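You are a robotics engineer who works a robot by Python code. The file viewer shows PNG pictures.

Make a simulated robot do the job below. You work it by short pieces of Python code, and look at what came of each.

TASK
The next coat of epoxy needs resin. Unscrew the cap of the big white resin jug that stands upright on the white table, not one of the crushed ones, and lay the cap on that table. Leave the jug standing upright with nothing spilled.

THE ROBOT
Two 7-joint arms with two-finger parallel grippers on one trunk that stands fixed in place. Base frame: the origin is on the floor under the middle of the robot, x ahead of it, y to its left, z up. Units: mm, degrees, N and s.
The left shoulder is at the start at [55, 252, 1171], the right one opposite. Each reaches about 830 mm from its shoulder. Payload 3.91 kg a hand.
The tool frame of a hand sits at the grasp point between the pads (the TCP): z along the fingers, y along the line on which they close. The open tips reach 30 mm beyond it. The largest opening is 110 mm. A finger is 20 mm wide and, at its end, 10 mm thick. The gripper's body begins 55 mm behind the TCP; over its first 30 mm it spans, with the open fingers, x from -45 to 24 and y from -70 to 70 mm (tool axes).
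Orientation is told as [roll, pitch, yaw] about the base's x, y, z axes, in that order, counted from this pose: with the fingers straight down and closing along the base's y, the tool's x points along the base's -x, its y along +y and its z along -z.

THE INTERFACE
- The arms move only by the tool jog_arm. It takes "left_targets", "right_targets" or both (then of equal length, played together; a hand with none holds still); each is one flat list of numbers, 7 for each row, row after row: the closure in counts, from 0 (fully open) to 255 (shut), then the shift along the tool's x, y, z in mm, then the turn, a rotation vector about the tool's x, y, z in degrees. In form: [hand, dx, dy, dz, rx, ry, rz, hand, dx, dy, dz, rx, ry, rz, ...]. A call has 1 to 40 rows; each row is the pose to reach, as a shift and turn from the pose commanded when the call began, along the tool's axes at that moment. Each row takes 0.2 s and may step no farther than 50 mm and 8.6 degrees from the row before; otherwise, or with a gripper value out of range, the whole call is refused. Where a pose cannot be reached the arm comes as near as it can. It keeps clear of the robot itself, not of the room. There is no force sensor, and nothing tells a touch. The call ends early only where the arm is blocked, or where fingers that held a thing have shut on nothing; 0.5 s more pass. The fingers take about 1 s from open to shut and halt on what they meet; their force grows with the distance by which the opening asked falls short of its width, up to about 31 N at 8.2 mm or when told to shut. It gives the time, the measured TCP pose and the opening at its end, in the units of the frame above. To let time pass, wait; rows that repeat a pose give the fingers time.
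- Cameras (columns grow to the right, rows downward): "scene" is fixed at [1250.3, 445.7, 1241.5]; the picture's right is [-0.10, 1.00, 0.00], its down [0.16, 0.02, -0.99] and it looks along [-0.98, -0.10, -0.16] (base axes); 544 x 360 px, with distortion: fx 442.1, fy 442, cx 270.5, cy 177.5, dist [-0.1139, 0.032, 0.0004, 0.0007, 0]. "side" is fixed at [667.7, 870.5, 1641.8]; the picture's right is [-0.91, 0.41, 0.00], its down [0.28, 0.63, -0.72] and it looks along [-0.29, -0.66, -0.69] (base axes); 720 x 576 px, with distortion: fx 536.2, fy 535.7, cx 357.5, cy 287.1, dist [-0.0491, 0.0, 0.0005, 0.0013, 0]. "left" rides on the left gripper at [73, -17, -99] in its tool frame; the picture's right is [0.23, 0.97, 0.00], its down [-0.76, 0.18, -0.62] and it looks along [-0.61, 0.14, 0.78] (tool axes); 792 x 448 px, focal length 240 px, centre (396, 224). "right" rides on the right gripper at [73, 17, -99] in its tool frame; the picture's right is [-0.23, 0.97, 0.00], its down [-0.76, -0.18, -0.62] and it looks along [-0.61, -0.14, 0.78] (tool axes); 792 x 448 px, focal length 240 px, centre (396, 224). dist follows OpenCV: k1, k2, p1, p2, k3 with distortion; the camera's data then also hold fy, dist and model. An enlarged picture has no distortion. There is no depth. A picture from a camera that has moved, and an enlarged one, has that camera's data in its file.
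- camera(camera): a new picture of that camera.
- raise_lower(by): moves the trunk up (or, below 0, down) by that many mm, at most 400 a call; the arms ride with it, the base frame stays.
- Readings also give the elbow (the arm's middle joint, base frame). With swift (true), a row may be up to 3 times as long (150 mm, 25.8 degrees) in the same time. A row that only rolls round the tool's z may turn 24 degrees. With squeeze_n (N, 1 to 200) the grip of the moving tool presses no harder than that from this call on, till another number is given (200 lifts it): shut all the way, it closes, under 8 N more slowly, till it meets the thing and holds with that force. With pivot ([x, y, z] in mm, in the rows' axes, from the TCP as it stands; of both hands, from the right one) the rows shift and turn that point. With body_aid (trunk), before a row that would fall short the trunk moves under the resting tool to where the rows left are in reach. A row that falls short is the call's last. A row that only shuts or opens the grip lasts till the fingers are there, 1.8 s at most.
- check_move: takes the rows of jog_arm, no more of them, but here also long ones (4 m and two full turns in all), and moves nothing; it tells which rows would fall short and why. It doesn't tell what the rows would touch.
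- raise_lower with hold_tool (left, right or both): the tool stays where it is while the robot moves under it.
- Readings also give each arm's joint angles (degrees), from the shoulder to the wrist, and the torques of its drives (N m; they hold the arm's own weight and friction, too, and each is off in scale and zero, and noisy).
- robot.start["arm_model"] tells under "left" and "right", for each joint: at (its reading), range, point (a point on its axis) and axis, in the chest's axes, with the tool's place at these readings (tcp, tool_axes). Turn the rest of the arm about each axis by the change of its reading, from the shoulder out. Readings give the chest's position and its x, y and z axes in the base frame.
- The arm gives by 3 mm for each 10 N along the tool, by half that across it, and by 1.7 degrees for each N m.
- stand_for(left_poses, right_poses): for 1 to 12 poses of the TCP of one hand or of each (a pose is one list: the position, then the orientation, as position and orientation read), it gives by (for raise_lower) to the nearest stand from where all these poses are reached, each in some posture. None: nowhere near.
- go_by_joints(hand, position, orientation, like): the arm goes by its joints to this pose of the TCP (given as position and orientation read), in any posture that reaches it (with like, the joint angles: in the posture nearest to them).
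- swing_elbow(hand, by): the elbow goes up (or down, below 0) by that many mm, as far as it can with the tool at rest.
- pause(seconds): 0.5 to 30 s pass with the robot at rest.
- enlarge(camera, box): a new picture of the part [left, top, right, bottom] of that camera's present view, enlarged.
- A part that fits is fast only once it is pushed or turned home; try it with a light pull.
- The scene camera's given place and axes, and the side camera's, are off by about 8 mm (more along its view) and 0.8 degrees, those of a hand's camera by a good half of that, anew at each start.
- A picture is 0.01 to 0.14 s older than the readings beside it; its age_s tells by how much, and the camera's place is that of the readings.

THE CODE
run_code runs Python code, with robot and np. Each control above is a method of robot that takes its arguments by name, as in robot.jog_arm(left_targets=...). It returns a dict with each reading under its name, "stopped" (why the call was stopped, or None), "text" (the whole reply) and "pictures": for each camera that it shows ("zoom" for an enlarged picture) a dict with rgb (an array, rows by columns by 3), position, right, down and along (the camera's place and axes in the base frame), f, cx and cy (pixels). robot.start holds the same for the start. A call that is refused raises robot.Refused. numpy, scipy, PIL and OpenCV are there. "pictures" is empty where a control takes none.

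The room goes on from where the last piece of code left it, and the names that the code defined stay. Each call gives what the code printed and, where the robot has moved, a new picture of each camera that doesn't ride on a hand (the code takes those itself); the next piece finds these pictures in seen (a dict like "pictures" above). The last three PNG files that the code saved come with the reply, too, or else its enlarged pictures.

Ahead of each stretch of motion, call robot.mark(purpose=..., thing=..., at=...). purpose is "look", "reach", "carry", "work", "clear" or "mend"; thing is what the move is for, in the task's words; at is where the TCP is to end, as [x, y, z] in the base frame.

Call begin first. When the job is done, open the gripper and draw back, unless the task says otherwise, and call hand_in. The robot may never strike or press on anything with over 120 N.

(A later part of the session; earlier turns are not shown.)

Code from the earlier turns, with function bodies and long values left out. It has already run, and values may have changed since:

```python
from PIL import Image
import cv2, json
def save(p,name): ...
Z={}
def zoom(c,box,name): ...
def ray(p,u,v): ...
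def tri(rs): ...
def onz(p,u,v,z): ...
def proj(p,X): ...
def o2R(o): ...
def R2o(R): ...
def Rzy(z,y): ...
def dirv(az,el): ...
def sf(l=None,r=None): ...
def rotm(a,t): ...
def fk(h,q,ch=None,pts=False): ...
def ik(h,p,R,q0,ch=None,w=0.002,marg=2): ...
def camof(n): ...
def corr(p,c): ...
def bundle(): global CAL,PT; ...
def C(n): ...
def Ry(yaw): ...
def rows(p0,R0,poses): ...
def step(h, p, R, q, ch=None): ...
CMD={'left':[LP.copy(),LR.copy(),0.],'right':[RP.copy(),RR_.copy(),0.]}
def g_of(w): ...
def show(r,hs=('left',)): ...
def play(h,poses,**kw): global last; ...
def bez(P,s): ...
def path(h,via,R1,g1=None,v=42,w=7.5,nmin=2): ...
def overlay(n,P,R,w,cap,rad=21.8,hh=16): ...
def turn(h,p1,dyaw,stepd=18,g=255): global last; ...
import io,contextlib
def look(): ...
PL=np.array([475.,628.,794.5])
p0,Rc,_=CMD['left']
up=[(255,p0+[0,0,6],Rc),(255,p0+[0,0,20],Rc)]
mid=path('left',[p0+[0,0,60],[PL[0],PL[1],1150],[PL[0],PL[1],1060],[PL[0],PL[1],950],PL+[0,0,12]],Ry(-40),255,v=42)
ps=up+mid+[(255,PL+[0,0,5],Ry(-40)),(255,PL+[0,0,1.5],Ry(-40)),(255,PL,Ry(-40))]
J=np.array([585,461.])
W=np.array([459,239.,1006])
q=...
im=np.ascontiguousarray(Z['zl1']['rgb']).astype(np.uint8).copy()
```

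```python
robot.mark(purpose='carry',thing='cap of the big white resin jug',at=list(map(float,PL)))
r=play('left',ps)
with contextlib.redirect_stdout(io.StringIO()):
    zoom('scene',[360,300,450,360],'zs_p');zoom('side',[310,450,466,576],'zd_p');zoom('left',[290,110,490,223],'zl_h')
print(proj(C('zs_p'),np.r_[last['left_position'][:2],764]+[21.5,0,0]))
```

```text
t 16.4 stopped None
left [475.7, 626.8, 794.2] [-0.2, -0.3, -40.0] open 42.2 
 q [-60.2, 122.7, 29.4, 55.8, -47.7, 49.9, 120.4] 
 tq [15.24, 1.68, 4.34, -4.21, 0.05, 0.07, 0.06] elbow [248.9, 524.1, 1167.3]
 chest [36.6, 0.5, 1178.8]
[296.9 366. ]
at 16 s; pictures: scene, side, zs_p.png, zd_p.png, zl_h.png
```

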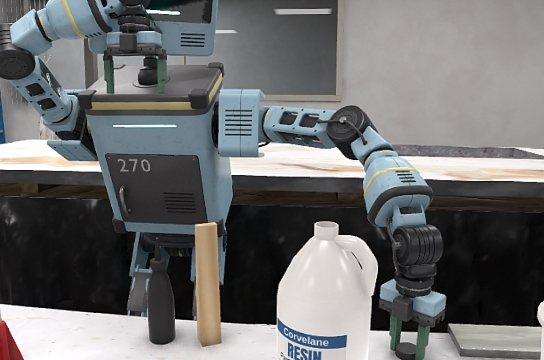

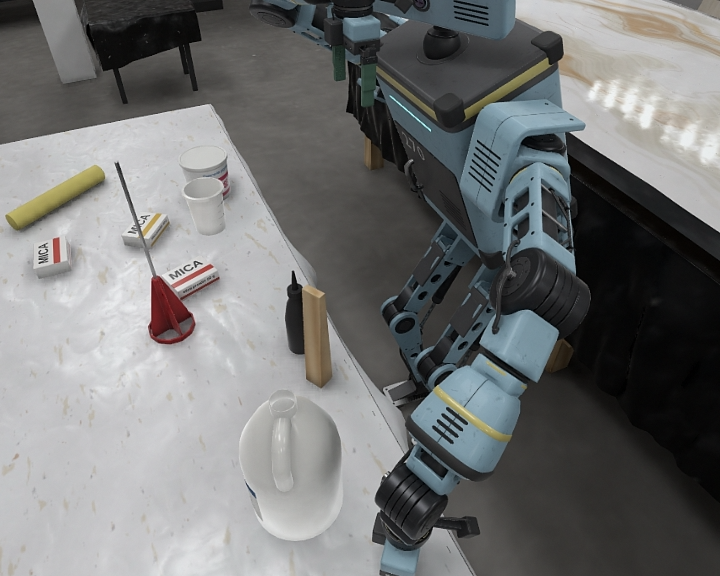

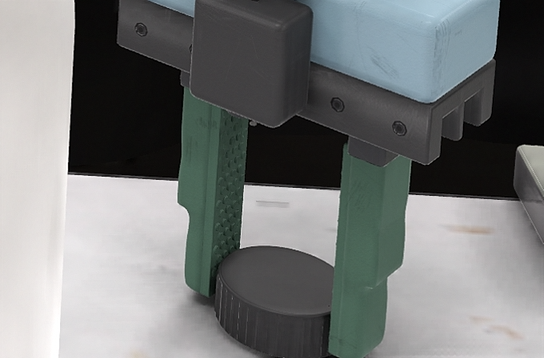

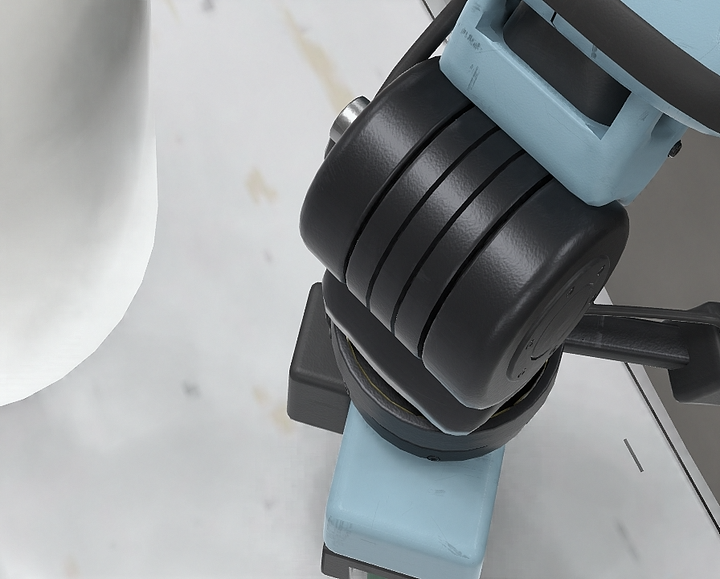

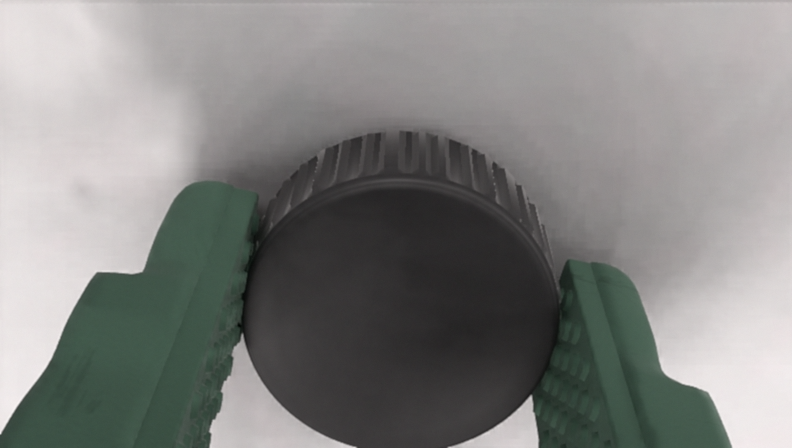

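```python
Z['zl2']=robot.camera(camera='left')['pictures']['left']
with contextlib.redirect_stdout(io.StringIO()):
    zoom('left',[200,0,620,238],'zl_p')
def ortho(p,z,x0=380,x1=560,y0=540,y1=760,s=4):
    X,Y=np.meshgrid(np.arange(x0,x1,1/s),np.arange(y0,y1,1/s),indexing='ij')
    uv=proj(p,np.c_[X.ravel(),Y.ravel(),np.full(X.size,z)]).reshape(*X.shape,2).astype(np.float32)
    return cv2.remap(np.ascontiguousarray(p['rgb']).astype(np.uint8),uv[...,0],uv[...,1],cv2.INTER_LINEAR)
a=np.vstack([np.hstack([ortho(C('zl2'),764),ortho(C('zs_p'),764)]),np.hstack([ortho(C('zl1'),764),ortho(C('zd_p'),764)])])
Image.fromarray(a).save('ortho.png')
```

```text
at 16 s; pictures: zl_p.png, ortho.png
```

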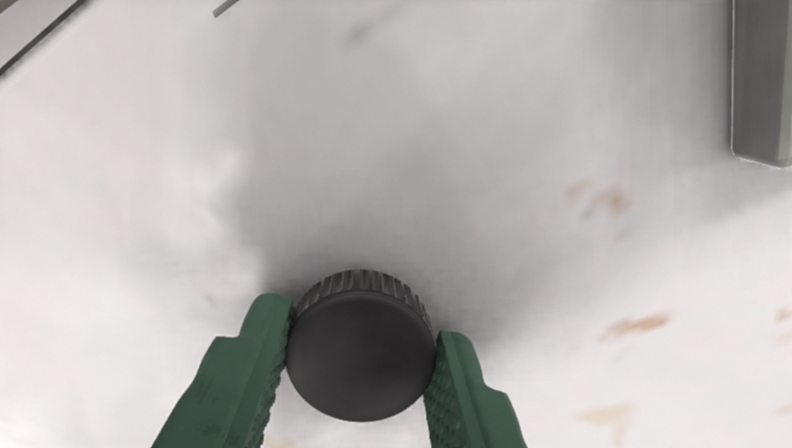

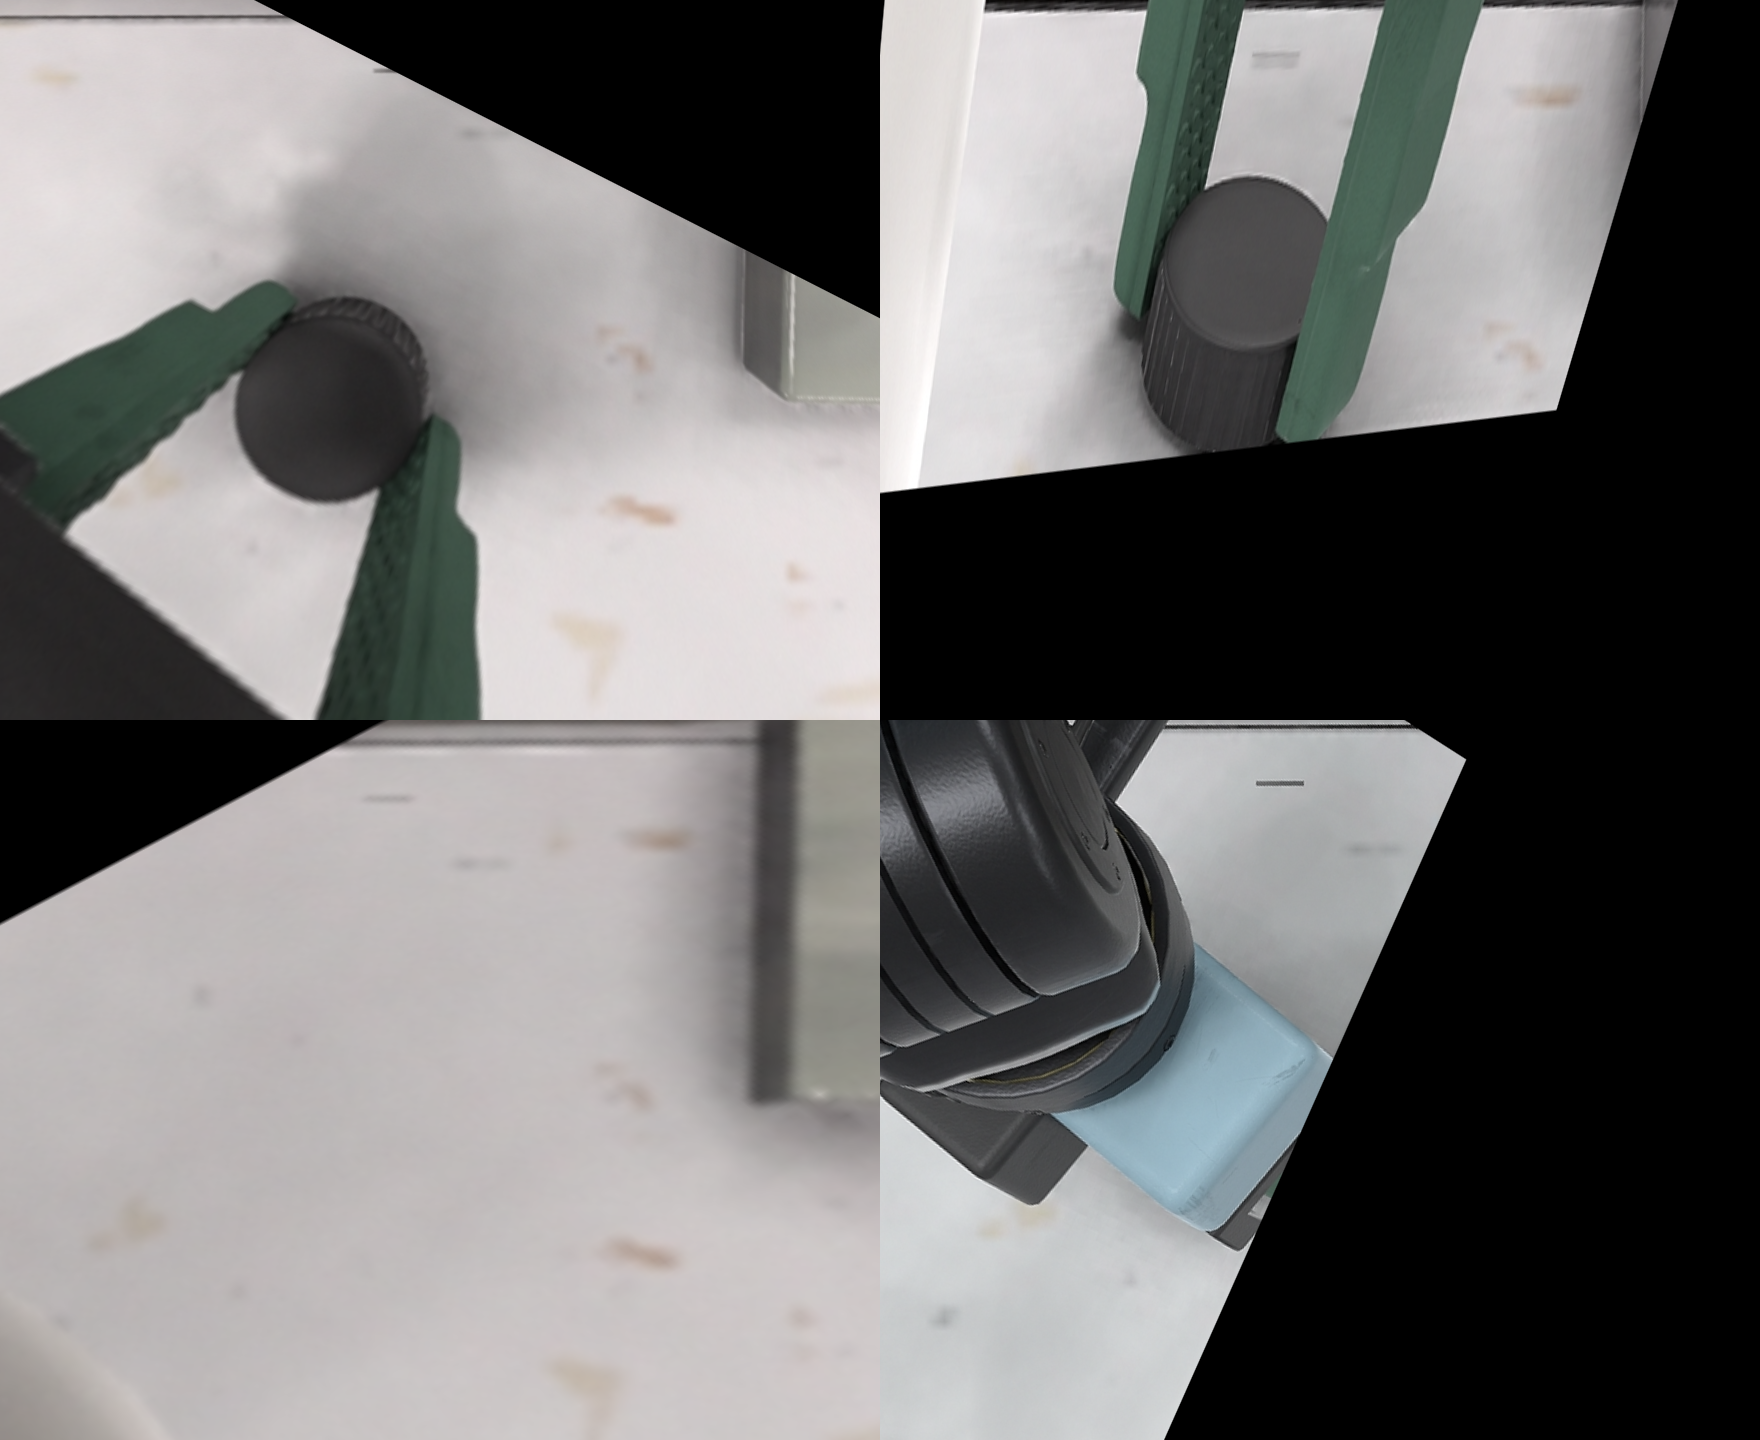

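```python
Pd=PL+[0,0,-1.6];Rc=Ry(-40);END=np.array([375.,590,1030])
CMD['left']=[Pd,Rc,g_of(68)]
back=path('left',[Pd+[0,0,90],Pd+[-30,-5,170],END],Rc,0)
CMD['left']=[PL.copy(),Rc,255]
chk=robot.check_move(left_targets=rows(PL,Rc,[(255,Pd,Rc)]+back))['text'];print(chk)
robot.mark(purpose='carry',thing='cap of the big white resin jug',at=list(map(float,Pd)))
r=play('left',[(255,Pd,Rc)])
if 'every row' in chk and not r['stopped']:
    robot.mark(purpose='clear',thing='cap of the big white resin jug',at=list(map(float,END)))
    r=play('left',[(g_of(68),Pd,Rc)]+back)
with contextlib.redirect_stdout(io.StringIO()):
    zoom('scene',[250,200,490,360],'zs_e');zoom('side',[190,360,460,576],'zd_e')
save(robot.camera(camera='left')['pictures']['left'],'left_e.png')
```

```text
every row is in reach
t 16.9 stopped None
left [475.1, 625.6, 793.5] [-0.2, -0.3, -40.0] open 42.2 
 q [-60.5, 122.8, 29.5, 55.6, -47.6, 49.8, 120.4] 
 tq [14.18, 1.98, 4.01, -4.47, 0.12, -0.01, 0.06] elbow [248.6, 525.4, 1168.6]
 chest [36.5, 0.4, 1178.8]
t 19.9 stopped None
left [374.8, 588.3, 1030.1] [0.1, 0.1, -39.9] open 110.3 
 q [13.1, 83.3, 24.9, 97.7, -94.9, 105.3, 145.1] 
 tq [7.69, 16.42, 8.09, 0.5, 0.13, 0.07, 0.0] elbow [76.1, 585.5, 1138.8]
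 chest [36.6, 0.5, 1179.1]
at 20 s; pictures: scene, side, zs_e.png, zd_e.png, left_e.png
```

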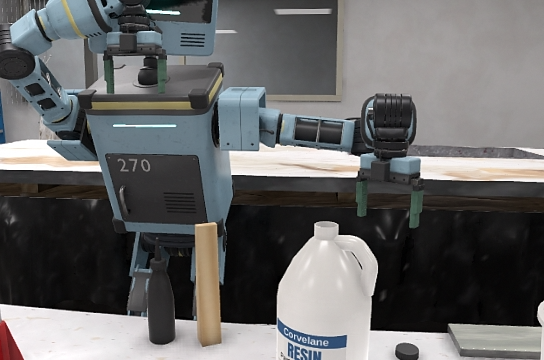

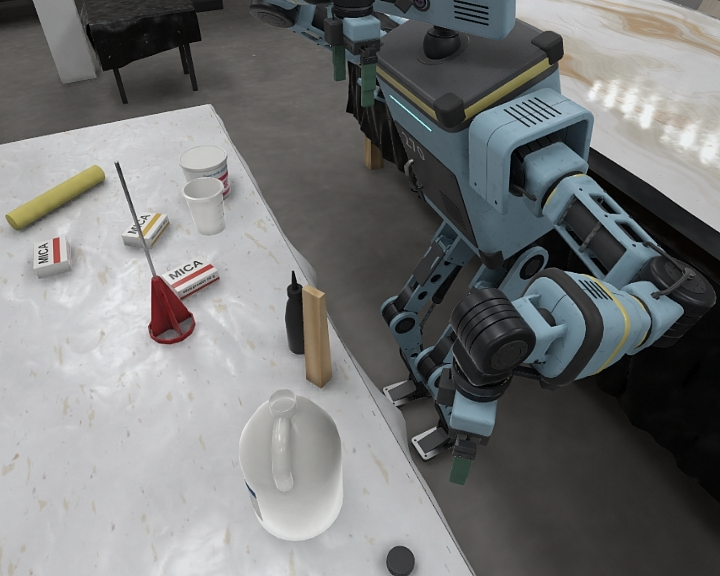

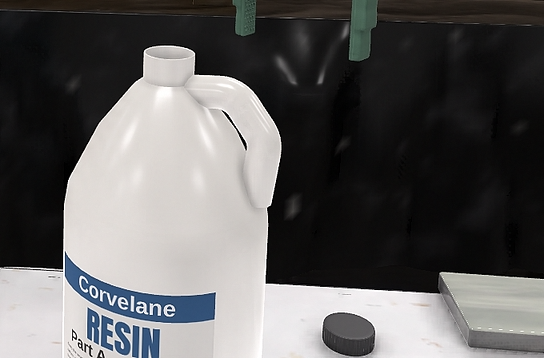

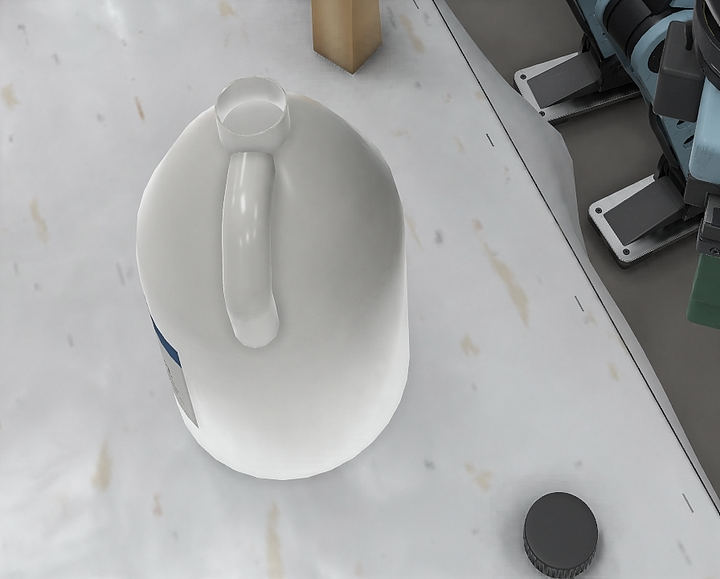

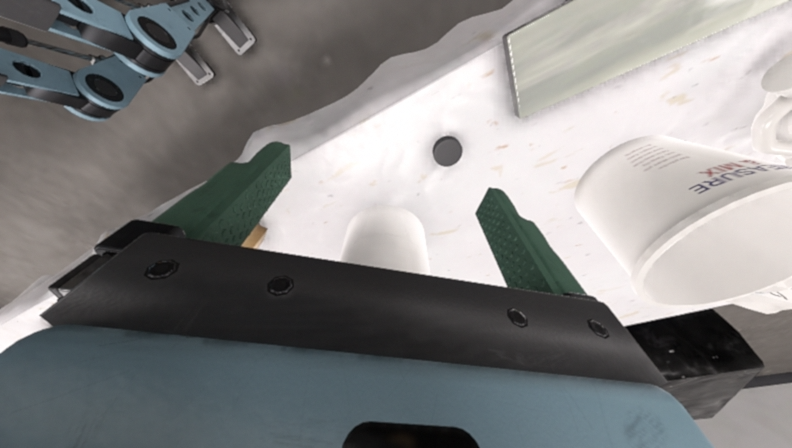

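Request:
hand_in()

```text
Handed in.
```

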